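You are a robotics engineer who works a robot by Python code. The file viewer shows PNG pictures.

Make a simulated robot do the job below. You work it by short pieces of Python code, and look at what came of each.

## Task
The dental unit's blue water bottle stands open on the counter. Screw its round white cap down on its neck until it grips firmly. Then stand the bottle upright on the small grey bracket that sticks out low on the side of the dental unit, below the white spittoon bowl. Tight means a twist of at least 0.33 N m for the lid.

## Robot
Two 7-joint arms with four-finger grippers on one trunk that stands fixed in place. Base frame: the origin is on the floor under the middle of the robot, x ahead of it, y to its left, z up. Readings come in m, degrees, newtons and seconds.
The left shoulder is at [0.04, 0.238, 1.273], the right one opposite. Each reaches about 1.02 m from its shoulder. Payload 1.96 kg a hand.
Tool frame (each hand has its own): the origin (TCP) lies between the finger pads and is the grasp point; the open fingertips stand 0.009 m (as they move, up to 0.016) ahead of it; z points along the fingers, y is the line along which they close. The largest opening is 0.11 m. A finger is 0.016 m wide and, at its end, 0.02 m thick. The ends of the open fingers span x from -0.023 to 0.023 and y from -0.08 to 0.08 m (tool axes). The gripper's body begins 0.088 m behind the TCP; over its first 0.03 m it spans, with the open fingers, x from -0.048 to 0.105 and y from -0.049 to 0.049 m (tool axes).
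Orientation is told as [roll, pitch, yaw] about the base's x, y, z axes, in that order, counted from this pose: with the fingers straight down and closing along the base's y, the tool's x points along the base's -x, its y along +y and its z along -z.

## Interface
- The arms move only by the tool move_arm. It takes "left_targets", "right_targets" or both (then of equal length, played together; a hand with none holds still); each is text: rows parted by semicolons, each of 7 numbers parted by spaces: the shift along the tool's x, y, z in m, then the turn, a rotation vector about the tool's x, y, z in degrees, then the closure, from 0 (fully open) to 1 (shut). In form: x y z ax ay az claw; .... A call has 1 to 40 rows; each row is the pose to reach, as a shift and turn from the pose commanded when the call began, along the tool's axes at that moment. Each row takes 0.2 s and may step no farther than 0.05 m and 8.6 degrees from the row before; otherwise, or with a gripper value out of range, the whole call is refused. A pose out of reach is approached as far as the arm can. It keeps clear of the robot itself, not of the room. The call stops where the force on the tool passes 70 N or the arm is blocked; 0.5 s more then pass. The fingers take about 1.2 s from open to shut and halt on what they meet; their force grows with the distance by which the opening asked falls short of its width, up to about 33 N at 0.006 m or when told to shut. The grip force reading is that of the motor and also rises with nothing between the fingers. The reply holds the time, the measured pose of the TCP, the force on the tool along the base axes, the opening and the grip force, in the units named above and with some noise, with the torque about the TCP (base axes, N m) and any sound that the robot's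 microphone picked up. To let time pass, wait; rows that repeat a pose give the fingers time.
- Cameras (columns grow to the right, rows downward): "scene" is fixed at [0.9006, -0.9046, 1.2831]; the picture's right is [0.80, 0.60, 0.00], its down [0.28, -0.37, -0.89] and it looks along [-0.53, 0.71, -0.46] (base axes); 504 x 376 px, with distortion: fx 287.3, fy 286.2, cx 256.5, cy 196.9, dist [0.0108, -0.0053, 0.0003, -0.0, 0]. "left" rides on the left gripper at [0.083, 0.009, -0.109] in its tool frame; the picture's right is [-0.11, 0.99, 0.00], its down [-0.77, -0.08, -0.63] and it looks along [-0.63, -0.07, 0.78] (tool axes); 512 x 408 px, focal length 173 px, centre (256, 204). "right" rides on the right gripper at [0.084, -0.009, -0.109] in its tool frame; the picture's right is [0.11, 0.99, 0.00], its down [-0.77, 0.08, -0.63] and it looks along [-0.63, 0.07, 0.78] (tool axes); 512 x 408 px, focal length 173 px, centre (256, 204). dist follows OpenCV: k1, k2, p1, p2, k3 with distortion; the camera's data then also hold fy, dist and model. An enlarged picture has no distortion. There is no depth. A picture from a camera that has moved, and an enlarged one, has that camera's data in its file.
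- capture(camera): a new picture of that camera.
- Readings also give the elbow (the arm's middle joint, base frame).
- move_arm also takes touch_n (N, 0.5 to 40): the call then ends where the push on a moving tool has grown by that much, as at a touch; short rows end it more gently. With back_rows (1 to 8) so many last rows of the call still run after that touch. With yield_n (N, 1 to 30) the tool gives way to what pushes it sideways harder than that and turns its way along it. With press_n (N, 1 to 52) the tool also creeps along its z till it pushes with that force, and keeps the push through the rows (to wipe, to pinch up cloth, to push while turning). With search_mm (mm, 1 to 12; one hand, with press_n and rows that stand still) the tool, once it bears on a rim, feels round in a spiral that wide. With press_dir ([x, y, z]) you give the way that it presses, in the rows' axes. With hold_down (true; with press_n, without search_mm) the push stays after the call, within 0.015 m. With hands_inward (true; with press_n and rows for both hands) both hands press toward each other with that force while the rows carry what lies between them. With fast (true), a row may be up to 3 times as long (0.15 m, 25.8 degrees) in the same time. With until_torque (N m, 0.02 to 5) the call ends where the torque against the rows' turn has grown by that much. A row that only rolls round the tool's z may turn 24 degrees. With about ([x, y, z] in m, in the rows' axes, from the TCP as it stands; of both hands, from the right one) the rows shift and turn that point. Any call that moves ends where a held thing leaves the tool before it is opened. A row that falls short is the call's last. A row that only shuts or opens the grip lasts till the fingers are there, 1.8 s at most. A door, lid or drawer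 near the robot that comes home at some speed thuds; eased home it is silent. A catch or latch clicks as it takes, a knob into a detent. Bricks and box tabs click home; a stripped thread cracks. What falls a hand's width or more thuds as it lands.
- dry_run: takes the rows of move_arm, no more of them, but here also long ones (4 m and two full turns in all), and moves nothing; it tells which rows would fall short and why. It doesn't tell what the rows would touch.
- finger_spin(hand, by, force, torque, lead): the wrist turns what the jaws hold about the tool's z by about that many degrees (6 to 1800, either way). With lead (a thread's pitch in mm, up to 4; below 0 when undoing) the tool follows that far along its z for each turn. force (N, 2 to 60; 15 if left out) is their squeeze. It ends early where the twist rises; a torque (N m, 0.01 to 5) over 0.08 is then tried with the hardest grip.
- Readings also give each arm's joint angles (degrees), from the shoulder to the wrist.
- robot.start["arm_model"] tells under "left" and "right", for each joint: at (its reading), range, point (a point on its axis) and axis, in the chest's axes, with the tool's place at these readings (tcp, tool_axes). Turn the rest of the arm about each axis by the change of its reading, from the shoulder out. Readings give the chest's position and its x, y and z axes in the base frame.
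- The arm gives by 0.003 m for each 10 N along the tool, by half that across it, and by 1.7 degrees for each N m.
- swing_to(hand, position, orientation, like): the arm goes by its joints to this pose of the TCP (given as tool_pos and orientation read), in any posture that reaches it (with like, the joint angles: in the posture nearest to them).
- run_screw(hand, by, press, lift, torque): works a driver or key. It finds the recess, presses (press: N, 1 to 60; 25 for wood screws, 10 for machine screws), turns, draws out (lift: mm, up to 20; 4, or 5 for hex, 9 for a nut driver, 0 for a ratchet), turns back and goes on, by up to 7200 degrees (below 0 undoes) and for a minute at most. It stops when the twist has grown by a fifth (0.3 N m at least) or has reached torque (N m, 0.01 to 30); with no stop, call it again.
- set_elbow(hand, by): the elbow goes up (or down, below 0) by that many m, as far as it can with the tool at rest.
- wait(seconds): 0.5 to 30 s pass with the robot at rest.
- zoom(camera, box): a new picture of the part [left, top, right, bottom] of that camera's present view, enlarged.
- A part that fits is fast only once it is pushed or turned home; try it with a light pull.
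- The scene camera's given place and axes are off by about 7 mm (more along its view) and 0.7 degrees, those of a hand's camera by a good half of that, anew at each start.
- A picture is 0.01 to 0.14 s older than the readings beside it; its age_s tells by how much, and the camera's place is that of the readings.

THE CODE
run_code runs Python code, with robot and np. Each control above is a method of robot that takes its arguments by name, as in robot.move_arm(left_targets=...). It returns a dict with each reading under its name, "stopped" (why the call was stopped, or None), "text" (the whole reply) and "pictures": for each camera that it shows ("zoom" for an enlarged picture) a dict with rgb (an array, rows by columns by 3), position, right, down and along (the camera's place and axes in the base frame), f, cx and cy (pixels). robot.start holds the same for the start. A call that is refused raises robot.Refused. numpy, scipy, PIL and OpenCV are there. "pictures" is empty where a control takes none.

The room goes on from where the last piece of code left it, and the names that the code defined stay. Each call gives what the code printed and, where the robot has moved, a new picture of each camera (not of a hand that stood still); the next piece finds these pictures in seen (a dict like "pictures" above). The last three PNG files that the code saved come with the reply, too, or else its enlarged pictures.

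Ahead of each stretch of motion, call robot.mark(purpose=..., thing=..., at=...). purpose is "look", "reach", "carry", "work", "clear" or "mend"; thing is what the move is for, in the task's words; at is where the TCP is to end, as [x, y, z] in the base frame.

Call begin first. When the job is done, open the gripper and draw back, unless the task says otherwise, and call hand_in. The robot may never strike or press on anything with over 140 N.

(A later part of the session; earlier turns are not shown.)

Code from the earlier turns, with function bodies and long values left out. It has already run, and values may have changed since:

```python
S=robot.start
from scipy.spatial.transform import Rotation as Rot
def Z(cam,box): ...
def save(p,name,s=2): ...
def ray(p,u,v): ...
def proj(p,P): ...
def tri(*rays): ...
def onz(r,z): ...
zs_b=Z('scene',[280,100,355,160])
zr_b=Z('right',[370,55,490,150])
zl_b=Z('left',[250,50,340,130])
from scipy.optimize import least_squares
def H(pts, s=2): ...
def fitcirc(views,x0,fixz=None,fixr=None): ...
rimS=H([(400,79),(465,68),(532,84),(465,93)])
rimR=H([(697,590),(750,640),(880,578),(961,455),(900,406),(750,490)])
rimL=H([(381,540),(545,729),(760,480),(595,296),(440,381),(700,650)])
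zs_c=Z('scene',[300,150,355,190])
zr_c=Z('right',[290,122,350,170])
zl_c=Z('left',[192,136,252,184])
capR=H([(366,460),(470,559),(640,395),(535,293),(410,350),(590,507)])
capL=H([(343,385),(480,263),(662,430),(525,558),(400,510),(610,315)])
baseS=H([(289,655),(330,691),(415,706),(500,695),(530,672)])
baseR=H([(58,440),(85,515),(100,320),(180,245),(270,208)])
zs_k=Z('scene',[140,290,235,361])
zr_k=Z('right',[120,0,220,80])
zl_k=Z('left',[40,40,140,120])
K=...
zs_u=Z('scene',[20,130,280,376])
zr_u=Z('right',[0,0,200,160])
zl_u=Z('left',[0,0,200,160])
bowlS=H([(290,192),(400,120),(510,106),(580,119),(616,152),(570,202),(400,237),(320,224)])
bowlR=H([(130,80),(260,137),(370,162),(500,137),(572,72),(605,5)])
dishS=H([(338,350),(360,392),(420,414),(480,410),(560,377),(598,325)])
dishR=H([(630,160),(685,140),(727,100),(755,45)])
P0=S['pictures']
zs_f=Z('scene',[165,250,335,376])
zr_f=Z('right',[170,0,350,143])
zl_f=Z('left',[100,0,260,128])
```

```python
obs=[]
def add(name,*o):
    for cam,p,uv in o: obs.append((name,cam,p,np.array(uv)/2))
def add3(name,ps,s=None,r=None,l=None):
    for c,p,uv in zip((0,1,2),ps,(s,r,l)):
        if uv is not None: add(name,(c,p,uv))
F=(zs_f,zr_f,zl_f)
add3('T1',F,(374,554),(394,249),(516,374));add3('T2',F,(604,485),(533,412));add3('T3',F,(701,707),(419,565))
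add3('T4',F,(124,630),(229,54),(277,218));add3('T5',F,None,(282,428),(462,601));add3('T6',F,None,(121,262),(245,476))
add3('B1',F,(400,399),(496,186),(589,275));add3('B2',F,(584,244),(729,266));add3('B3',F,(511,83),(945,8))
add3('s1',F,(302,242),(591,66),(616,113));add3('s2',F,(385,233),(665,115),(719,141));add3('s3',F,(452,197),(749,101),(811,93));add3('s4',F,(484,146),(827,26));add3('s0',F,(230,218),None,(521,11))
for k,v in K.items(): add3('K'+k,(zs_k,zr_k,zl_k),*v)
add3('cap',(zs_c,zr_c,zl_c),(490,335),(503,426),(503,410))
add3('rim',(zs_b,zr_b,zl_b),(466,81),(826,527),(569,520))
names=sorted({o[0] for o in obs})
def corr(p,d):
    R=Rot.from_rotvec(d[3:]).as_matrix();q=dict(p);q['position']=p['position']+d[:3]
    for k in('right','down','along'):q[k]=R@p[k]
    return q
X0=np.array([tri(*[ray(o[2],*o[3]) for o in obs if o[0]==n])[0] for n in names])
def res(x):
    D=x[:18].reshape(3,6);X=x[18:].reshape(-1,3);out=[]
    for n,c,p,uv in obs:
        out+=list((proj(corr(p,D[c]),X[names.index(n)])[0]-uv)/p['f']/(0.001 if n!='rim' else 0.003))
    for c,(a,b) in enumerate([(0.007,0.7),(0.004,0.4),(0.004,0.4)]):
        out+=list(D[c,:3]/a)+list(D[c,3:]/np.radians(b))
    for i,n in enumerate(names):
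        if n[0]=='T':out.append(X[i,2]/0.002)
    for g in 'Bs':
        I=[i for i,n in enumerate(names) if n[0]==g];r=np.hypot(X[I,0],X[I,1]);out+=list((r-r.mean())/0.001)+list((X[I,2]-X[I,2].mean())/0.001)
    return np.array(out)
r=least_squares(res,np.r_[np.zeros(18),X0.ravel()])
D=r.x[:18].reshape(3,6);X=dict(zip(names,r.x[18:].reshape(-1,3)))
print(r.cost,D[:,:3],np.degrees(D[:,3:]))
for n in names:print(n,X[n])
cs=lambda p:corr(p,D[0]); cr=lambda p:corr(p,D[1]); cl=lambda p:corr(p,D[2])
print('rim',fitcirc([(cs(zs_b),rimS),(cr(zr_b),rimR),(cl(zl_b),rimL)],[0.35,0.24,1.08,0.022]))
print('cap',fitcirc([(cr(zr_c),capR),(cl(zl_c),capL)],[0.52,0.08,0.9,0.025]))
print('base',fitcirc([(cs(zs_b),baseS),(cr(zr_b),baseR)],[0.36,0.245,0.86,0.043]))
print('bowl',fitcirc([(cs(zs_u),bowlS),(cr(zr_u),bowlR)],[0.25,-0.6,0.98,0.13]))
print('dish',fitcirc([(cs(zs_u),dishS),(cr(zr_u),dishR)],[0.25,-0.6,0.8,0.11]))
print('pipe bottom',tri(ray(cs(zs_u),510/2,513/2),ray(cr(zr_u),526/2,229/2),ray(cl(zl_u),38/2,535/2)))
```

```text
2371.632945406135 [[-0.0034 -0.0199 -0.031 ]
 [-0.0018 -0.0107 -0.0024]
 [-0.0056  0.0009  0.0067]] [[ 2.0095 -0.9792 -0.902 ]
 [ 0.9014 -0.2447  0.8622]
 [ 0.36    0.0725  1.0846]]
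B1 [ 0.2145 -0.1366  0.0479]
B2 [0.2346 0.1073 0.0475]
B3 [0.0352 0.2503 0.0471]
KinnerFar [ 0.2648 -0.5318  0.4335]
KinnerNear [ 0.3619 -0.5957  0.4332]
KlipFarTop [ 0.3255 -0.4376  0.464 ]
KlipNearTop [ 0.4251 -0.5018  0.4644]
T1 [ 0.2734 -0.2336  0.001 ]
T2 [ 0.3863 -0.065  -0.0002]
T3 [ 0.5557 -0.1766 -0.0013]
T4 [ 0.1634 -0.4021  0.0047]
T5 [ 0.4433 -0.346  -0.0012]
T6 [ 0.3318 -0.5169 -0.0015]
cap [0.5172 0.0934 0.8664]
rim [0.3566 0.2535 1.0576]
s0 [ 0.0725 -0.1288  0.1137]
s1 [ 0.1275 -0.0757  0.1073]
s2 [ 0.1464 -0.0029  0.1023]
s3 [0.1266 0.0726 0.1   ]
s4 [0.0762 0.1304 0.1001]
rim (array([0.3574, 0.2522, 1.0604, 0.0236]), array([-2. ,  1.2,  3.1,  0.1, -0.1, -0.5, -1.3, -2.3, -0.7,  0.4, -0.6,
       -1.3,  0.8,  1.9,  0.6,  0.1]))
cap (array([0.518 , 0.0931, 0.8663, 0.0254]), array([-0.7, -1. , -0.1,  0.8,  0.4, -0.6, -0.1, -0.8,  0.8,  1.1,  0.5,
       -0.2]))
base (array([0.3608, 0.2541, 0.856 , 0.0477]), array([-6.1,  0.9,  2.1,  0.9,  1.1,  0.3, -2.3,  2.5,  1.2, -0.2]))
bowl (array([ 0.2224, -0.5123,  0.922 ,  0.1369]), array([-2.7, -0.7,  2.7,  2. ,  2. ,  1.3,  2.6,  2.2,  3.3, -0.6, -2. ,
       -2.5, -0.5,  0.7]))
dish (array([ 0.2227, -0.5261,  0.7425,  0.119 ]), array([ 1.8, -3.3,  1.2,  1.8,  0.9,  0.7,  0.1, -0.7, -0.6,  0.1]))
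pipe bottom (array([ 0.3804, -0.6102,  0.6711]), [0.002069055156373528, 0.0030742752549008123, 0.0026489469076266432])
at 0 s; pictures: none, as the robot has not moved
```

```python
for uv in [(230,218),(302,242),(385,233),(452,197),(484,146),(476,94)]: print('S',onz(ray(zs_f,uv[0]/2,uv[1]/2),0.15))
for uv in [(591,66),(665,115),(749,101),(827,26)]: print('R',onz(ray(zr_f,uv[0]/2,uv[1]/2),0.15))
for uv in [(521,11),(616,113),(719,141),(811,93)]: print('L',onz(ray(zl_f,uv[0]/2,uv[1]/2),0.15))
obs=[o for o in obs if not(o[0][0]=='s')]
names=sorted({o[0] for o in obs})
X0=np.array([tri(*[ray(o[2],*o[3]) for o in obs if o[0]==n])[0] for n in names])
import warnings;warnings.simplefilter('ignore')
r=least_squares(res,np.r_[np.zeros(18),X0.ravel()])
D=r.x[:18].reshape(3,6);X=dict(zip(names,r.x[18:].reshape(-1,3)))
print(r.cost,D[:,:3],np.degrees(D[:,3:]))
for n in names:print(n,X[n])
print('rim',fitcirc([(cs(zs_b),rimS),(cr(zr_b),rimR),(cl(zl_b),rimL)],[0.35,0.24,1.08,0.022]))
print('cap',fitcirc([(cr(zr_c),capR),(cl(zl_c),capL)],[0.52,0.08,0.9,0.025]))
print('base',fitcirc([(cs(zs_b),baseS),(cr(zr_b),baseR)],[0.36,0.245,0.86,0.043]))
print('bowl',fitcirc([(cs(zs_u),bowlS),(cr(zr_u),bowlR)],[0.25,-0.6,0.98,0.13]))
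print('dish',fitcirc([(cs(zs_u),dishS),(cr(zr_u),dishR)],[0.25,-0.6,0.8,0.11]))
print('pipe bottom',tri(ray(cs(zs_u),510/2,513/2),ray(cr(zr_u),526/2,229/2),ray(cl(zl_u),38/2,535/2)))
```

```text
S [-0.0057 -0.1578  0.15  ]
S [ 0.0663 -0.1401  0.15  ]
S [ 0.1181 -0.0882  0.15  ]
S [ 0.138  -0.0184  0.15  ]
S [0.1201 0.0511 0.15  ]
S [0.0683 0.1038 0.15  ]
R [ 0.1358 -0.0778  0.15  ]
R [ 0.1548 -0.0071  0.15  ]
R [0.1356 0.0635 0.15  ]
R [0.0837 0.1153 0.15  ]
L [ 0.0865 -0.1219  0.15  ]
L [ 0.1387 -0.0696  0.15  ]
L [0.1573 0.0015 0.15  ]
L [0.1379 0.0727 0.15  ]
8.984368897227467 [[ 0.0062  0.0008 -0.0001]
 [-0.0042  0.0003  0.0004]
 [ 0.0001  0.0004 -0.0006]] [[ 0.4954 -0.4641 -0.0209]
 [ 0.2622  0.1616 -0.0823]
 [-0.0338  0.406  -0.2054]]
B1 [ 0.203  -0.1416  0.0487]
B2 [0.2254 0.1026 0.0485]
B3 [0.0278 0.2458 0.0484]
KinnerFar [ 0.2489 -0.5318  0.438 ]
KinnerNear [ 0.3448 -0.5968  0.4382]
KlipFarTop [ 0.3116 -0.4365  0.4712]
KlipNearTop [ 0.4097 -0.5016  0.472 ]
T1 [ 0.2595 -0.2405  0.0004]
T2 [ 0.3728 -0.0726  0.0001]
T3 [ 0.5412 -0.1856 -0.0006]
T4 [ 0.1459 -0.4089  0.0006]
T5 [ 0.4281 -0.3541  0.0001]
T6 [ 0.3134 -0.5238 -0.0006]
cap [0.5104 0.09   0.8773]
rim [0.3585 0.2461 1.0689]
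rim (array([0.3589, 0.2462, 1.0688, 0.0221]), array([ 0.7, -0. , -0.4,  0.7, -0.5,  0.3, -0.2,  0.1, -0. , -0.2,  0.1,
        0.2, -0.3, -0.2, -0. ,  0.3]))
cap (array([0.511 , 0.0899, 0.8776, 0.0245]), array([-0.3, -0.1, -0.1,  0.2,  0.2, -0.1,  0.1, -0.3,  0.3,  0.2,  0. ,
       -0.1]))
base (array([0.3593, 0.2467, 0.8632, 0.0435]), array([ 0.2,  0.6,  0.6, -0.8, -0.7, -0.7,  1.2, -0.1, -0.8,  0.4]))
bowl (array([ 0.206 , -0.4991,  0.939 ,  0.1409]), array([-0.5,  0.3,  1.2, -0.9,  0.1,  1.3,  0.2, -0.3,  2.2, -0.7, -1.1,
       -0.9,  0.4,  0.5]))
dish (array([ 0.2058, -0.5184,  0.7588,  0.1236]), array([ 2.5, -4. ,  0.8,  2. ,  1.7, -1.5,  0. , -0.1, -0. ,  0.1]))
pipe bottom (array([ 0.3642, -0.6047,  0.6805]), [0.001933702839592657, 0.0011654374235679065, 0.0013507193802125752])
at 0 s; pictures: none, as the robot has not moved
```

```python
AM=S['arm_model'];CH=np.array([0,0,1.2735])
def fk(h,q):
    m=AM[h];R=np.eye(3);t=np.zeros(3);pts=[];axs=[]
    for i in range(7):
        p=np.array(m['point'][i]);a=np.array(m['axis'][i]);a=a/np.linalg.norm(a)
        pts.append(R@p+t+CH);axs.append(R@a)
        Ri=Rot.from_rotvec(a*np.radians(q[i]-m['at'][i])).as_matrix()
        t=R@(p-Ri@p)+t;R=R@Ri
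    T=Rot.from_matrix(np.array(m['tool_axes']).T).as_matrix()
    return R@np.array(m['tcp'])+t+CH,R@T,np.array(pts),np.array(axs)
R0=np.diag([-1.,1,-1])
def Rrpy(o): return Rot.from_euler('xyz',o,degrees=True).as_matrix()@R0
def rpy(R): return Rot.from_matrix(R@R0.T).as_euler('xyz',degrees=True)
def side(yaw,pitch,up=False):
    y,p=np.radians([yaw,pitch]);z=np.array([np.cos(y)*np.cos(p),np.sin(y)*np.cos(p),-np.sin(p)])
    yy=np.array([-np.sin(y),np.cos(y),0])*(-1 if up else 1);return np.c_[np.cross(yy,z),yy,z]
def ik(h,P,R,q0,elbow=None,w=0.02):
    lo,hi=np.array(AM[h]['range']).T
    def f(q):
        p,r,pts,_=fk(h,q)
        e=[(p-P)*10,Rot.from_matrix(r@R.T).as_rotvec()*3]
        e.append((pts[3]-elbow)*0.2 if elbow is not None else np.radians(q-q0)*w)
        return np.concatenate(e)
    s=least_squares(f,np.clip(q0,lo+1,hi-1),bounds=(lo,hi));return s.x,np.linalg.norm(s.fun[:6])
print(fk('right',S['right_joint angles'])[:2],Rrpy(S['right_orientation']))
print(fk('right',np.zeros(7)))
BOT=np.array([0.359,0.2463,0.862]);BRK=np.array([0.329,-0.517,0.438])
def gp(base,yaw,h=0.10,d=0.012): return base+[d*np.cos(np.radians(yaw)),d*np.sin(np.radians(yaw)),h]
rng=np.random.default_rng(0)
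lo,hi=np.array(AM['right']['range']).T
for up in (False,True):
  for nm,b,yaw,el in (('bot',BOT,60,[0.25,-0.27,0.9]),('brk',BRK,-105,[0.08,-0.2,0.83])):
    sols=[]
    for k in range(14):
        q,e=ik('right',gp(b,yaw),side(yaw,20,up),rng.uniform(lo,hi),np.array(el))
        if e<0.01 and not any(np.abs(q-s).max()<5 for s in sols): sols.append(q);print(up,nm,q.round(0),fk('right',q)[2][3],fk('right',q)[2][5])
```

```text
(array([ 0.4291, -0.1234,  1.2939]), array([[-0.9992, -0.0409, -0.0011],
       [-0.0409,  0.9992,  0.0021],
       [ 0.0011,  0.0021, -1.    ]])) [[-0.9992 -0.0401 -0.0036]
 [-0.0401  0.9992  0.0016]
 [ 0.0035  0.0017 -1.    ]]
(array([ 0.0397, -0.2383,  0.2595]), array([[-1.    , -0.    , -0.    ],
       [-0.    ,  1.    , -0.0001],
       [ 0.    , -0.0001, -1.    ]]), array([[ 0.04  , -0.1611,  1.2735],
       [ 0.04  , -0.2383,  1.2735],
       [ 0.04  , -0.2383,  1.1407],
       [ 0.073 , -0.2383,  0.831 ],
       [ 0.0399, -0.2383,  0.721 ],
       [ 0.0398, -0.2384,  0.4874],
       [ 0.0397, -0.2383,  0.4324]]), array([[ 0.    , -1.    ,  0.    ],
       [-1.    ,  0.    ,  0.    ],
       [-0.    , -0.0001, -1.    ],
       [ 0.    , -1.    ,  0.0001],
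       [-0.    , -0.0001, -1.    ],
       [-0.    , -0.866 , -0.5001],
       [-0.    , -0.0001, -1.    ]]))
False bot [  29.    4.  -77.  122.  157.   71. -165.] [ 0.2637 -0.2397  0.8903] [0.2579 0.0712 1.0399]
False bot [ 29.   4. -77. 122.  17. -71.  54.] [ 0.2637 -0.2396  0.8903] [0.258  0.0712 1.0401]
False bot [ 14.  -1. -63. 122. 163.  71. 172.] [ 0.1645 -0.2008  0.8492] [0.2579 0.0712 1.04  ]
False brk [  9.  -3.  27.  48.  69.  87. -84.] [ 0.1358 -0.2291  0.8403] [ 0.3812 -0.3217  0.616 ]
False brk [  14.   23.  -51.   48.   31. -124. -172.] [ 0.1636 -0.3893  0.875 ] [ 0.3814 -0.3217  0.6159]
False brk [  9.  -3.  27.  48. -60. -87. 147.] [ 0.1359 -0.2292  0.8403] [ 0.3813 -0.3218  0.616 ]
False brk [  39.   24. -125.   48. -164.  109.  -43.] [ 0.288  -0.3939  0.94  ] [ 0.3813 -0.3217  0.6157]
True bot [ -9. -19. -43. 122.  31. -75. 172.] [ 0.0015 -0.0764  0.8621] [0.2581 0.0711 1.0397]
True bot [ 29.   4. -77. 122. 157.  71.  15.] [ 0.2637 -0.2398  0.8902] [0.2578 0.0712 1.0398]
True brk [ 9. -3. 27. 48. 69. 87. 97.] [ 0.1359 -0.2292  0.8403] [ 0.3812 -0.3217  0.6159]
True brk [  9.  -3.  27.  48. -60. -87. -33.] [ 0.136  -0.2292  0.8404] [ 0.3814 -0.3217  0.6159]
True brk [  39.   24. -125.   48. -164.  109.  137.] [ 0.2879 -0.3938  0.9399] [ 0.3813 -0.3216  0.6156]
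True brk [ 43.  -8. 137.  48. 164. -57.   0.] [ 0.3218 -0.1995  0.9329] [ 0.3814 -0.3217  0.6157]
at 0 s; pictures: none, as the robot has not moved
```

```python
za=Z('scene',[130,0,380,187]);save(za,'a.png');zb=Z('scene',[255,0,375,90]);save(zb,'b.png');save(S['pictures']['scene'],'c.png')
print(robot.dry_run(right_targets="0.1 0 0.2 0 30 0 0"))
```

```text
{'stopped': None, 'text': 'every row is in reach', 'every row is in reach': '', 'pictures': {}}
at 0 s; pictures: scene, a.png, b.png, c.png
```

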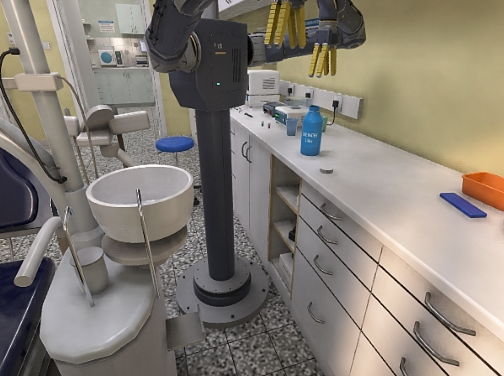

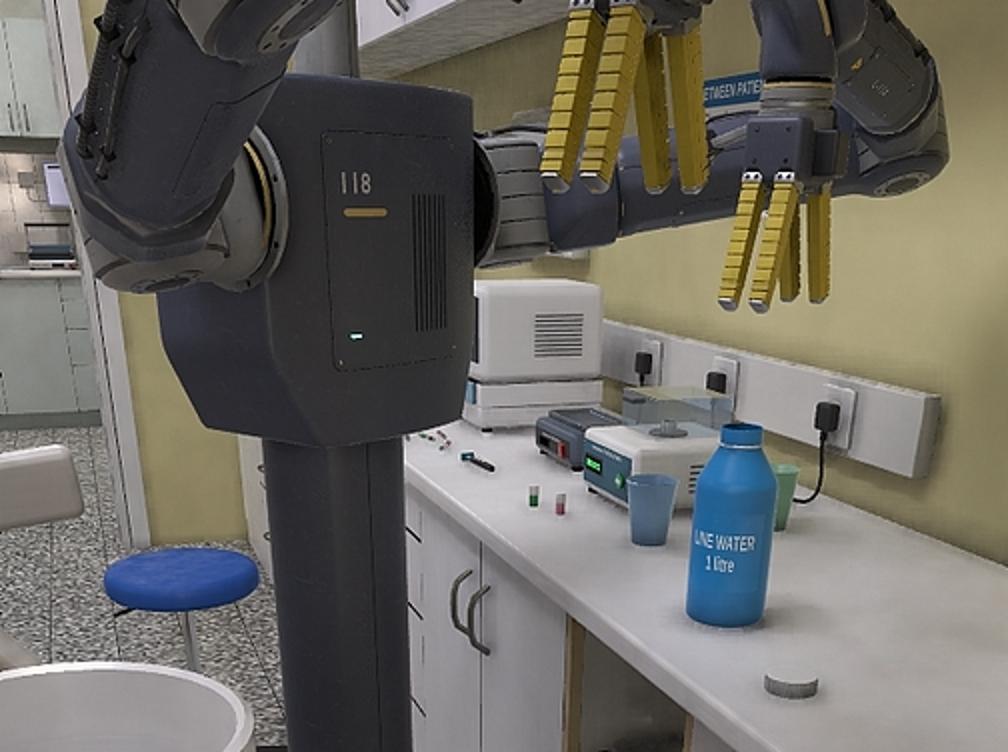

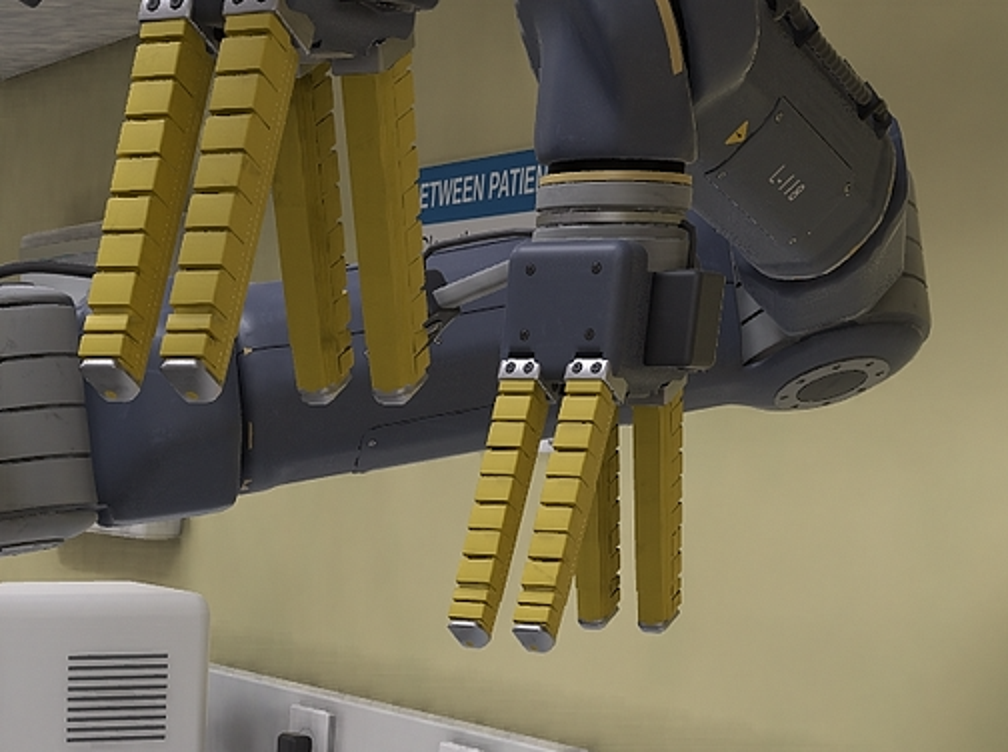

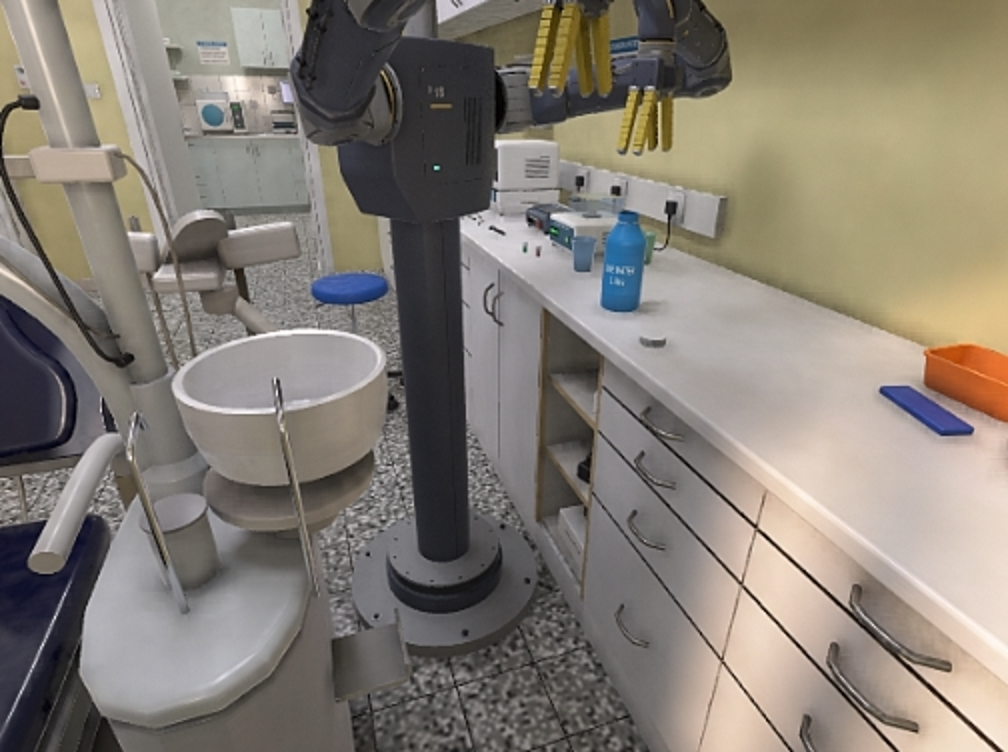

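```python
def cyl(P,c,r,z0,z1):
    d=np.hypot(P[:,0]-c[0],P[:,1]-c[1])-r;dz=np.maximum(z0-P[:,2],P[:,2]-z1)
    return np.where((d<0)&(dz<0),np.maximum(d,dz),np.hypot(np.maximum(d,0),np.maximum(dz,0)))
def skel(h,q):
    p,R,pts,_=fk(h,q);nodes=[pts[1],pts[2],pts[3],pts[4],pts[5],p-R[:,2]*0.09]
    return np.concatenate([np.linspace(a,b,15) for a,b in zip(nodes,nodes[1:])])
def clear(h,q):
    P=skel(h,q)
    bowl=min(cyl(P,(0.206,-0.499),0.141,0.86,0.94).min(),cyl(P,(0.206,-0.51),0.128,0.745,0.86).min())
    d=0.281-(P[:,0]*0.56+P[:,1]*0.83);dz=P[:,2]-0.862
    cnt=np.hypot(np.maximum(d,0),np.maximum(dz,0)).min()
    bot=min(cyl(P,BOT,0.044,0.86,1.02).min(),cyl(P,BOT,0.025,1.0,1.07).min())
    return np.round([bowl,cnt,bot],3)
qs=np.array(S['right_joint angles'])
qa=np.array([29,4,-77,122,17,-71,54.])
for yaw in (-85,-95,-105,-115):
  for pitch in (20,25):
    for ey in (-0.16,-0.23,-0.30):
        q,e=ik('right',gp(BRK,yaw,0.105,0.004),side(yaw,pitch),np.array([9,-3,27,48,-60,-87,147.]),np.array([0.1,ey,0.84]))
        print(yaw,pitch,q.round(0),round(e,3),fk('right',q)[2][3],clear('right',q))
for Pend,yaw in (([0.30,0.14,1.01],60),([0.33,0.08,1.05],60),([0.36,0.05,1.07],60),([0.42,-0.02,1.05],55)):
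    q,e=ik('right',np.array(Pend),side(yaw,20),qa,np.array([0.25,-0.33,0.9]))
    print(Pend,q.round(0),e,fk('right',q)[2][3])
    p0=fk('right',qs)[0];p1=np.array(Pend);u=(p1-p0)/np.linalg.norm(p1-p0)
    for t in np.linspace(0,1,9):
        qq=qs+(q-qs)*t;p,R,pts,_=fk('right',qq);s=np.clip((p-p0)@u,0,np.linalg.norm(p1-p0))
        print('  ',p.round(3),R[:,2].round(2),round(np.linalg.norm(p-p0-s*u),3),clear('right',qq))
```

```text
-85 20 [  4. -14.  46.  62. -98. -52. 133.] 0.0 [ 0.0939 -0.154   0.8412] [0.143 0.352 0.437]
-85 20 [ -2.  -6.  24.  62. -72. -67. 134.] 0.0 [ 0.0553 -0.209   0.831 ] [0.128 0.362 0.5  ]
-85 20 [ -4.  10.  -7.  62. -37. -91. 148.] 0.0 [ 0.0403 -0.3085  0.8353] [0.08  0.362 0.559]
-85 25 [  3. -15.  46.  67. -88. -48. 121.] 0.0 [ 0.0876 -0.1477  0.8417] [0.132 0.352 0.435]
-85 25 [ -3.  -6.  25.  67. -66. -64. 125.] 0.0 [ 0.0471 -0.2036  0.8312] [0.118 0.368 0.5  ]
-85 25 [ -6.   9.  -3.  67. -35. -87. 141.] 0.0 [ 0.0274 -0.306   0.8351] [0.077 0.368 0.559]
-95 20 [  7. -11.  41.  57. -84. -67. 137.] 0.0 [ 0.117  -0.175   0.8411] [0.144 0.342 0.442]
-95 20 [  2.  -3.  21.  57. -61. -81. 141.] 0.0 [ 0.0876 -0.2248  0.8325] [0.123 0.342 0.497]
-95 20 [   1.    9.   -6.   57.  -29. -100.  154.] 0.0 [ 0.0776 -0.303   0.8361] [0.077 0.342 0.55 ]
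-95 25 [  6. -12.  41.  62. -77. -63. 128.] 0.0 [ 0.1085 -0.1676  0.8408] [0.136 0.349 0.44 ]
-95 25 [  1.  -4.  22.  62. -56. -78. 134.] 0.0 [ 0.0765 -0.2198  0.8316] [0.117 0.348 0.498]
-95 25 [ -1.   9.  -3.  62. -27. -97. 148.] 0.0 [ 0.0627 -0.303   0.8351] [0.073 0.348 0.552]
-105 20 [ 11.  -8.  39.  50. -73. -81. 144.] 0.0 [ 0.1478 -0.198   0.8449] [0.14  0.327 0.448]
-105 20 [  7.  -1.  19.  50. -51. -93. 149.] 0.0 [ 0.1259 -0.2389  0.8381] [0.116 0.327 0.493]
-105 20 [   6.    8.   -5.   50.  -21. -108.  161.] 0.0 [ 0.1178 -0.2987  0.8408] [0.074 0.327 0.543]
-105 25 [  9.  -9.  39.  57. -68. -77. 136.] 0.0 [ 0.1362 -0.1891  0.8431] [0.135 0.334 0.445]
-105 25 [  5.  -2.  21.  57. -47. -90. 142.] 0.0 [ 0.1113 -0.2339  0.8355] [0.112 0.334 0.495]
-105 25 [   4.    8.   -2.   57.  -20. -106.  155.] 0.0 [ 0.1002 -0.3003  0.8382] [0.071 0.334 0.546]
-115 20 [ 16.  -4.  37.  42. -63. -93. 153.] 0.001 [ 0.1846 -0.2246  0.8542] [0.131 0.318 0.458]
-115 20 [  13.    1.   20.   42.  -42. -102.  158.] 0.001 [ 0.169  -0.2548  0.8492] [0.105 0.318 0.491]
-115 20 [  12.    8.   -3.   42.  -14. -114.  168.] 0.001 [ 0.1621 -0.2974  0.851 ] [0.065 0.318 0.532]
-115 25 [ 14.  -6.  38.  50. -59. -89. 145.] 0.001 [ 0.1688 -0.213   0.8496] [0.13  0.326 0.453]
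-115 25 [  10.   -0.   21.   50.  -39. -100.  151.] 0.0 [ 0.1496 -0.2488  0.8436] [0.106 0.326 0.493]
-115 25 [   9.    8.   -0.   50.  -13. -112.  163.] 0.0 [ 0.1399 -0.2999  0.8455] [0.069 0.326 0.541]
[0.3, 0.14, 1.01] [ 29.  16. -80. 144.  19. -83.  61.] 0.11546321909946684 [ 0.2554 -0.326   0.8956]
   [ 0.429 -0.123  1.294] [-0.  0. -1.] 0.0 [0.367 0.541 0.471]
   [ 0.401 -0.047  1.222] [-0.19  0.24 -0.95] 0.01 [0.354 0.458 0.38 ]
   [0.339 0.03  1.191] [-0.45  0.5  -0.74] 0.051 [0.329 0.404 0.302]
   [0.284 0.092 1.206] [-0.61  0.71 -0.35] 0.121 [0.277 0.381 0.256]
   [0.27  0.133 1.238] [-0.54  0.84  0.08] 0.172 [0.215 0.371 0.232]
   [0.299 0.158 1.245] [-0.23  0.91  0.35] 0.181 [0.151 0.326 0.207]
   [0.338 0.17  1.198] [0.15 0.93 0.32] 0.15 [0.091 0.297 0.17 ]
   [0.346 0.167 1.105] [0.41 0.91 0.04] 0.089 [0.05  0.242 0.147]
   [0.306 0.147 1.003] [ 0.47  0.82 -0.33] 0.011 [0.039 0.186 0.154]
[0.33, 0.08, 1.05] [ 23.  21. -59. 144.  37. -74.  42.] 0.4831466862347576 [ 0.2241 -0.3674  0.891 ]
   [ 0.429 -0.123  1.294] [-0.  0. -1.] 0.0 [0.367 0.541 0.471]
   [ 0.392 -0.052  1.235] [-0.23  0.26 -0.94] 0.019 [0.352 0.471 0.391]
   [0.329 0.017 1.222] [-0.5   0.52 -0.69] 0.081 [0.324 0.432 0.33 ]
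   [0.284 0.067 1.255] [-0.65  0.71 -0.25] 0.153 [0.266 0.424 0.301]
   [0.288 0.095 1.299] [-0.54  0.82  0.2 ] 0.195 [0.197 0.399 0.291]
   [0.338 0.109 1.306] [-0.19  0.86  0.47] 0.192 [0.126 0.357 0.272]
   [0.394 0.114 1.25 ] [0.21 0.89 0.41] 0.156 [0.058 0.329 0.236]
   [0.408 0.113 1.143] [0.45 0.89 0.1 ] 0.104 [0.006 0.277 0.199]
   [0.361 0.101 1.025] [ 0.43  0.85 -0.31] 0.045 [-0.008  0.207  0.184]
[0.36, 0.05, 1.07] [ 20.  19. -43. 144.  56. -80.  31.] 0.47941826330568144 [ 0.2101 -0.3603  0.8822]
   [ 0.429 -0.123  1.294] [-0.  0. -1.] 0.0 [0.367 0.541 0.471]
   [ 0.383 -0.048  1.247] [-0.25  0.29 -0.92] 0.04 [0.351 0.482 0.396]
   [0.316 0.02  1.254] [-0.55  0.56 -0.62] 0.12 [0.322 0.459 0.348]
   [0.279 0.06  1.309] [-0.68  0.73 -0.12] 0.196 [0.261 0.466 0.338]
   [0.304 0.074 1.365] [-0.5   0.79  0.36] 0.226 [0.191 0.414 0.341]
   [0.375 0.075 1.368] [-0.09  0.8   0.59] 0.205 [0.119 0.375 0.329]
   [0.441 0.075 1.296] [0.32 0.82 0.46] 0.163 [0.05  0.35  0.292]
   [0.452 0.074 1.174] [0.51 0.85 0.09] 0.111 [0.006 0.309 0.248]
   [0.395 0.065 1.05 ] [ 0.42  0.85 -0.32] 0.043 [-0.002  0.234  0.222]
[0.42, -0.02, 1.05] [ 12.  20. -25. 144.  65. -83.  22.] 0.19047296697866886 [ 0.1581 -0.3768  0.8688]
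   [ 0.429 -0.123  1.294] [-0.  0. -1.] 0.0 [0.367 0.541 0.471]
   [ 0.379 -0.046  1.255] [-0.27  0.33 -0.91] 0.074 [0.349 0.489 0.401]
   [0.313 0.017 1.277] [-0.57  0.61 -0.56] 0.167 [0.313 0.478 0.365]
   [0.286 0.043 1.347] [-0.66  0.75 -0.01] 0.225 [0.244 0.468 0.371]
   [0.33  0.037 1.408] [-0.42  0.76  0.49] 0.22 [0.165 0.42  0.388]
   [0.418 0.017 1.402] [0.04 0.73 0.69] 0.177 [0.087 0.388 0.386]
   [0.493 0.001 1.313] [0.47 0.72 0.51] 0.138 [0.014 0.37  0.358]
   [ 0.501 -0.007  1.176] [0.64 0.76 0.09] 0.098 [-0.023  0.32   0.322]
   [ 0.435 -0.018  1.042] [ 0.52  0.79 -0.33] 0.017 [-0.009  0.251  0.297]
at 0 s; pictures: none, as the robot has not moved
```

```python
def spheres(h,q,op=0.11):
    p,R,pts,_=fk(h,q);out=[]
    nodes=[pts[1],pts[3],pts[4],pts[5],p-R[:,2]*0.125]
    for a,b in zip(nodes,nodes[1:]):
        out+=[(*c,0.056) for c in np.linspace(a,b,10)]
    out.append((*(p+R@[0.083,0,-0.112]),0.03))
    for sx in(-1,1):
        for sy in(-1,1):
            out+=[(*(p+R@c),0.014) for c in np.linspace([0.018*sx,0.035*sy,-0.1],[0.015*sx,(op/2+0.012)*sy,0.002],6)]
    return np.array(out)
def sdist(A,B): return (np.linalg.norm(A[:,None,:3]-B[None,:,:3],axis=2)-A[:,None,3]-B[None,:,3]).min()
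def envd(A):
    P=A[:,:3];r=A[:,3]
    bowl=(np.minimum(cyl(P,(0.206,-0.499),0.141,0.86,0.94),cyl(P,(0.206,-0.51),0.128,0.745,0.86))-r).min()
    d=0.281-(P[:,0]*0.56+P[:,1]*0.83);dz=P[:,2]-0.862
    cnt=(np.hypot(np.maximum(d,0),np.maximum(dz,0))-r).min()
    bot=(np.minimum(cyl(P,BOT,0.044,0.86,1.02),cyl(P,BOT,0.025,1.0,1.07))-r).min()
    return np.round([bowl,cnt,bot],3)
ql0=np.array(S['left_joint angles']);CAP=np.array([0.511,0.090,0.8776])
for yaw in (0,60,120):
  for z in (0.96,0.88):
    q,e=ik('left',np.r_[CAP[:2],z],Rrpy([0,0,yaw]),ql0+[0,0,0,0,0,0,yaw]);print('L',yaw,z,q.round(0),fk('left',q)[2][3],envd(spheres('left',q)))
ql1,e=ik('left',np.r_[CAP[:2],0.96],Rrpy([0,0,120]),ql0+[0,0,0,0,0,0,120])
for yaw,back,dz in ((70,0.11,0.0),(75,0.12,0.0),(75,0.16,0.0),(80,0.14,0.0),(80,0.18,0.0),(85,0.2,0.0),(75,0.2,-0.02)):
  for ey in (-0.22,):
    Pend=gp(BOT,yaw,0.105+dz,-back)
    q,e=ik('right',Pend,side(yaw,22),qa,np.array([0.22,ey,0.87]))
    p0=fk('right',qs)[0];u=(Pend-p0)/np.linalg.norm(Pend-p0);rec=[]
    for t in np.linspace(0,1,21):
        qq=qs+(q-qs)*t;p,R,pts,_=fk('right',qq);s=np.clip((p-p0)@u,0,np.linalg.norm(Pend-p0));A=spheres('right',qq)
        rec.append([-np.linalg.norm(p-p0-s*u),*envd(A),sdist(A,spheres('left',ql0)),sdist(A,spheres('left',ql1,0.07))])
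    print(yaw,back,Pend,q.round(0),round(e,3),fk('right',q)[2][3],'dev,bowl,cnt,bot,L0,L1',np.min(rec,0).round(3))
```

```text
L 0 0.96 [  79.   29.  -89.  112. -136.  109. -133.] [0.4343 0.4264 1.1952] [0.443 0.082 0.103]
L 0 0.88 [  72.   29.  -91.  108. -141.  103. -132.] [0.4231 0.4217 1.1448] [0.442 0.002 0.056]
L 60 0.96 [  79.   29.  -89.  112. -136.  109.  -73.] [0.4343 0.4264 1.1952] [0.429 0.082 0.092]
L 60 0.88 [  72.   29.  -91.  108. -141.  103.  -72.] [0.4231 0.4217 1.1448] [0.412 0.002 0.056]
L 120 0.96 [  79.   29.  -89.  112. -136.  109.  -13.] [0.4343 0.4264 1.1952] [0.445 0.082 0.103]
L 120 0.88 [  72.   29.  -91.  108. -141.  103.  -12.] [0.4231 0.4217 1.1448] [0.444 0.002 0.056]
70 0.11 [0.3214 0.1429 0.967 ] [ 14.  15. -58. 138.  41. -73.  24.] 0.001 [ 0.1597 -0.324   0.8549] dev,bowl,cnt,bot,L0,L1 [-0.199 -0.034  0.076  0.02  -0.018 -0.016]
75 0.12 [0.3279 0.1304 0.967 ] [ 11.  14. -50. 137.  55. -75.  12.] 0.001 [ 0.1417 -0.3195  0.8493] dev,bowl,cnt,bot,L0,L1 [-0.21  -0.033  0.076  0.032 -0.022 -0.041]
75 0.16 [0.3176 0.0918 0.967 ] [  5.  16. -43. 141.  61. -78.   8.] 0.001 [ 0.1034 -0.3377  0.8457] dev,bowl,cnt,bot,L0,L1 [-0.21  -0.053  0.077  0.065 -0.018 -0.033]
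80 0.14 [0.3347 0.1084 0.967 ] [  7.  12. -39. 136.  70. -83.   2.] 0.001 [ 0.1207 -0.3086  0.8429] dev,bowl,cnt,bot,L0,L1 [-0.222 -0.026  0.076  0.051 -0.01  -0.06 ]
80 0.18 [0.3277 0.069  0.967 ] [  2.  11. -30. 139.  79. -90.  -2.] 0.001 [ 0.0812 -0.3083  0.8372] dev,bowl,cnt,bot,L0,L1 [-0.227 -0.032  0.078  0.086  0.012 -0.047]
85 0.2 [0.3416 0.0471 0.967 ] [   1.    6.  -19.  136.   95. -104.   -5.] 0.001 [ 0.0807 -0.2731  0.833 ] dev,bowl,cnt,bot,L0,L1 [-0.244 -0.004  0.079  0.108  0.022 -0.06 ]
75 0.2 [0.3072 0.0531 0.947 ] [ -3.  17. -34. 142.  68. -78.  -2.] 0.001 [ 0.0457 -0.3536  0.845 ] dev,bowl,cnt,bot,L0,L1 [-0.207 -0.071  0.07   0.099  0.009 -0.031]
at 0 s; pictures: none, as the robot has not moved
```

```python
import time
from scipy.optimize import minimize
def rod(a,t):
    Kx=np.array([[0,-a[2],a[1]],[a[2],0,-a[0]],[-a[1],a[0],0]]);return np.eye(3)+np.sin(t)*Kx+(1-np.cos(t))*Kx@Kx
MM={h:(np.array(m['point']),np.array(m['axis'])/np.linalg.norm(m['axis'],axis=1)[:,None],np.array(m['at']),np.array(m['tcp']),Rot.from_matrix(np.array(m['tool_axes']).T).as_matrix()) for h,m in AM.items()}
def fk(h,q):
    Pp,Aa,at,tcp,T=MM[h];R=np.eye(3);t=np.zeros(3);pts=[];axs=[];dq=np.radians(q-at)
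    for i in range(7):
        p=Pp[i];pts.append(R@p+t+CH);axs.append(R@Aa[i]);Ri=rod(Aa[i],dq[i]);t=R@(p-Ri@p)+t;R=R@Ri
    return R@tcp+t+CH,R@T,np.array(pts),np.array(axs)
ql2,e=ik('left',np.r_[CAP[:2],0.879],Rrpy([0,0,120]),ql1)
def swingrec(q,LS,q0=None,n=15):
    q0=qs if q0 is None else q0
    p0=fk('right',q0)[0];Pend=fk('right',q)[0];L=np.linalg.norm(Pend-p0);u=(Pend-p0)/L;rec=[]
    for t in np.linspace(0,1,n):
        qq=q0+(q-q0)*t;p=fk('right',qq)[0];s=np.clip((p-p0)@u,0,L);A=spheres('right',qq)
        rec.append([-np.linalg.norm(p-p0-s*u),*envd(A),sdist(A,LS)])
    return np.min(rec,0)
t0=time.time()
out=[]
LSs=[spheres('left',ql0),spheres('left',ql1,0.07),spheres('left',ql2,0.05)]
for k in range(60000):
    q=np.array([rng.uniform(0,50),rng.uniform(-10,10),rng.uniform(-80,-10),rng.uniform(95,141),rng.uniform(-10,100),rng.uniform(-110,-40),0])
    p,R,pts,_=fk('right',q)
    if not(0.95<p[2]<1.1 and 0.1<np.linalg.norm(p[:2]-BOT[:2])<0.25 and p[1]<0.16 and p[0]>0.28):continue
    pit=-np.degrees(np.arcsin(R[2,2]));yaw=np.degrees(np.arctan2(R[1,2],R[0,2]))
    if not(15<pit<40 and 35<yaw<90):continue
    q[6]=np.degrees(Rot.from_matrix(R.T@side(yaw,pit)).as_rotvec()[2])
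    if envd(spheres('right',q))[0]<0.05: continue
    r0=swingrec(q,LSs[0])
    out.append((q,p,yaw,pit,r0,swingrec(q,LSs[2])[-1]))
    if time.time()-t0>40:break
print(len(out),k)
for key in (lambda o:min(o[4][0]+0.22,o[4][4],o[4][3]),lambda o:min(o[4][0]+0.22,o[5],o[4][3])):
    for o in sorted(out,key=key,reverse=True)[:8]: print(o[0].round(0),o[1],round(o[2]),round(o[3]),o[4].round(3),round(o[5],3))
    print()
```

```text
659 59999
[ 13.   6. -75. 140.   6. -92.  57.] [0.3097 0.1588 0.9845] 46 21 [-0.198  0.018  0.094  0.003 -0.012] 0.019
[ 13.   6. -66. 140.  14. -92.  51.] [0.3501 0.1429 0.9964] 45 21 [-0.219  0.02   0.106 -0.001 -0.014] -0.003
[  7.   6. -33. 131.  78. -85.  -6.] [0.3681 0.1218 0.9798] 82 18 [-0.234  0.008  0.088  0.043 -0.01 ] -0.056
[  3.   6. -34. 135.  70. -89.   1.] [0.3517 0.1073 0.9605] 76 23 [-0.235  0.002  0.07   0.049 -0.013] -0.047
[  2.   8. -31. 138.  67. -90.   3.] [0.3599 0.0761 0.9532] 71 25 [-0.235 -0.014  0.063  0.075 -0.001] -0.047
[  5.   5. -24. 126.  60. -74.  -4.] [0.4779 0.0552 0.9535] 58 18 [-0.236  0.005  0.063  0.106  0.002] -0.055
[  3.   0. -61. 140.   0. -85.  43.] [0.36   0.1367 1.0103] 36 17 [-0.224  0.033  0.105  0.004 -0.016] 0.006
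[  7.   7. -62. 140.  27. -89.  36.] [0.3067 0.1537 0.9535] 58 28 [-0.211  0.005  0.063  0.002 -0.018] -0.01

[ 13.   6. -75. 140.   6. -92.  57.] [0.3097 0.1588 0.9845] 46 21 [-0.198  0.018  0.094  0.003 -0.012] 0.019
[  12.    6.  -76.  140.    4. -103.   67.] [0.3238 0.1309 0.9753] 36 24 [-0.216  0.019  0.085  0.002 -0.019] 0.008
[  3.   5. -61. 139.  12. -83.  38.] [0.3307 0.1485 0.9745] 47 21 [-0.211  0.014  0.084  0.001 -0.021] -0.0
[ 13.   6. -66. 140.  14. -92.  51.] [0.3501 0.1429 0.9964] 45 21 [-0.219  0.02   0.106 -0.001 -0.014] -0.003
[  3.   0. -61. 140.   0. -85.  43.] [0.36   0.1367 1.0103] 36 17 [-0.224  0.033  0.105  0.004 -0.016] 0.006
[  16.    6.  -76.  140.   16. -110.   70.] [0.3159 0.1368 0.9601] 40 30 [-0.225  0.026  0.07  -0.002 -0.021] 0.002
[   7.   -3.  -71.  141.    6. -108.   58.] [0.3199 0.1511 1.0032] 36 25 [-0.228  0.054  0.113 -0.008 -0.023] 0.014
[  7.   7. -62. 140.  27. -89.  36.] [0.3067 0.1537 0.9535] 58 28 [-0.211  0.005  0.063  0.002 -0.018] -0.01
at 0 s; pictures: none, as the robot has not moved
```

```python
def jac(h,q):
    p,R,pts,axs=fk(h,q);return p,R,np.r_[np.cross(axs,p-pts).T,axs.T]
def track(h,q,poses,it=4):
    q=np.array(q,float);Q=[]
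    for P,Rr in poses:
        for _ in range(it):
            p,R,J=jac(h,q);e=np.r_[P-p,Rot.from_matrix(Rr@R.T).as_rotvec()]
            q=q+np.degrees(J.T@np.linalg.solve(J@J.T+1e-5*np.eye(6),e))
        Q.append(q.copy())
    return np.array(Q)
def line(P0,Ra,P1,Rb,n):
    rv=Rot.from_matrix(Ra.T@Rb).as_rotvec()
    return [(P0+(P1-P0)*t,Ra@Rot.from_rotvec(rv*t).as_matrix()) for t in np.linspace(0,1,n+1)[1:]]
pa,Ra=fk('left',qs)[:2];pb,Rb=fk('left',ql0)[:2]
print('minnorm',track('left',qs,line(pa,Ra,pb,Rb,20))[-1].round(1),ql0)
for yaw,back,dz in ((60,0.08,0.02),(70,0.1,0.03),(75,0.12,0.03),(75,0.15,0.04),(80,0.14,0.04),(80,0.18,0.05),(90,0.2,0.06)):
  for ez in (1.08,1.16,1.28):
    Pend=gp(BOT,yaw,0.105+dz,-back)
    q,e=ik('right',Pend,side(yaw,22),np.array([70,25,-85,130,-20,-70,100.]),np.array([0.40,-0.43,ez]))
    print(yaw,back,Pend,q.round(0),round(e,3),fk('right',q)[2][3],swingrec(q,LSs[0]).round(3),round(swingrec(q,LSs[1])[-1],3),round(swingrec(q,LSs[2])[-1],3))
```

```text
minnorm [  96.6   43.   -69.3  130.5 -118.7  133.7 -135.7] [ 100.3   43.9  -74.   130.5 -114.6  128.1 -133.3]
60 0.08 [0.319 0.177 0.987] [  57.   11. -105.  139.   16.  -89.   98.] 0.001 [ 0.4065 -0.2887  1.0284] [-0.175  0.116  0.096  0.026 -0.032] 0.018 0.024
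60 0.08 [0.319 0.177 0.987] [  64.    8. -112.  139.   15.  -91.  108.] 0.001 [ 0.4331 -0.2722  1.0704] [-0.174  0.161  0.096  0.02  -0.033] 0.022 0.029
60 0.08 [0.319 0.177 0.987] [  74.    3. -121.  139.   15.  -95.  123.] 0.001 [ 0.4625 -0.2358  1.138 ] [-0.173  0.227  0.096  0.003 -0.026] 0.03 0.04
70 0.1 [0.3248 0.1523 0.997 ] [  60.   19. -102.  140.   16.  -69.   84.] 0.001 [ 0.4087 -0.3528  1.0547] [-0.161  0.102  0.106  0.047 -0.005] 0.017 0.028
70 0.1 [0.3248 0.1523 0.997 ] [  68.   17. -111.  140.   11.  -70.   96.] 0.001 [ 0.4373 -0.3371  1.1024] [-0.155  0.158  0.106  0.042 -0.019] 0.024 0.03
70 0.1 [0.3248 0.1523 0.997 ] [  79.   12. -122.  140.    5.  -74.  114.] 0.001 [ 0.4683 -0.2994  1.1747] [-0.148  0.232  0.106  0.027 -0.025] 0.029 0.036
75 0.12 [0.3279 0.1304 0.997 ] [  62.   25. -102.  140.   16.  -57.   76.] 0.0 [ 0.4025 -0.3935  1.07  ] [-0.152  0.098  0.106  0.062 -0.   ] 0.013 0.026
75 0.12 [0.3279 0.1304 0.997 ] [  70.   22. -111.  140.    8.  -58.   90.] 0.0 [ 0.4329 -0.3773  1.121 ] [-0.142  0.158  0.106  0.058  0.001] 0.021 0.028
75 0.12 [0.3279 0.1304 0.997 ] [  82.   16. -124.  140.   -2.  -62.  111.] 0.001 [ 0.4654 -0.3374  1.1951] [-0.13   0.225  0.106  0.041 -0.009] 0.029 0.033
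75 0.15 [0.3202 0.1014 1.007 ] [  63.   29. -103.  144.   16.  -57.   77.] 0.006 [ 0.3951 -0.4224  1.0814] [-0.15   0.099  0.116  0.087  0.005] 0.028 0.042
75 0.15 [0.3202 0.1014 1.007 ] [  72.   26. -113.  144.    7.  -58.   91.] 0.006 [ 0.4271 -0.4048  1.1345] [-0.139  0.156  0.116  0.082  0.017] 0.034 0.041
75 0.15 [0.3202 0.1014 1.007 ] [  84.   20. -127.  144.   -4.  -63.  112.] 0.006 [ 0.4611 -0.3623  1.2086] [-0.126  0.214  0.116  0.064  0.007] 0.032 0.043
80 0.14 [0.3347 0.1084 1.007 ] [ 63.  30. -99. 140.  22. -46.  64.] 0.0 [ 0.3922 -0.4316  1.0851] [-0.15   0.1    0.116  0.083 -0.008] 0.012 0.024
80 0.14 [0.3347 0.1084 1.007 ] [  73.   28. -110.  140.    9.  -45.   82.] 0.0 [ 0.4247 -0.4167  1.1427] [-0.133  0.161  0.116  0.08   0.011] 0.018 0.031
80 0.14 [0.3347 0.1084 1.007 ] [  86.   22. -125.  140.   -8.  -49.  108.] 0.001 [ 0.459  -0.3755  1.2233] [-0.111  0.223  0.116  0.062  0.009] 0.024 0.028
80 0.18 [0.3277 0.069  1.017 ] [ 64.  36. -99. 144.  22. -44.  63.] 0.004 [ 0.3748 -0.4738  1.1023] [-0.145  0.106  0.127  0.116  0.003] 0.034 0.036
80 0.18 [0.3277 0.069  1.017 ] [  76.   33. -113.  144.    6.  -43.   84.] 0.004 [ 0.4107 -0.4567  1.1649] [-0.125  0.16   0.127  0.113  0.021] 0.038 0.047
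80 0.18 [0.3277 0.069  1.017 ] [  89.   26. -130.  144.  -13.  -48.  111.] 0.004 [ 0.4482 -0.4103  1.2468] [-0.1    0.209  0.127  0.094  0.027] 0.035 0.043
90 0.2 [0.359  0.0463 1.027 ] [ 61.  42. -87. 136.  64. -30.  14.] 0.001 [ 0.3473 -0.5097  1.1037] [-0.17   0.105  0.137  0.133  0.01 ] -0.014 -0.01
90 0.2 [0.359  0.0463 1.027 ] [  77.   40. -107.  136.   33.  -18.   43.] 0.0 [ 0.3859 -0.5015  1.1841] [-0.139  0.169  0.137  0.143  0.009] 0.012 0.012
90 0.2 [0.359  0.0463 1.027 ] [  95.   32. -130.  136.  -36.  -21.  119.] 0.0 [ 0.4272 -0.4545  1.2874] [-0.048  0.22   0.137  0.119  0.057] 0.016 0.022
at 0 s; pictures: none, as the robot has not moved
```

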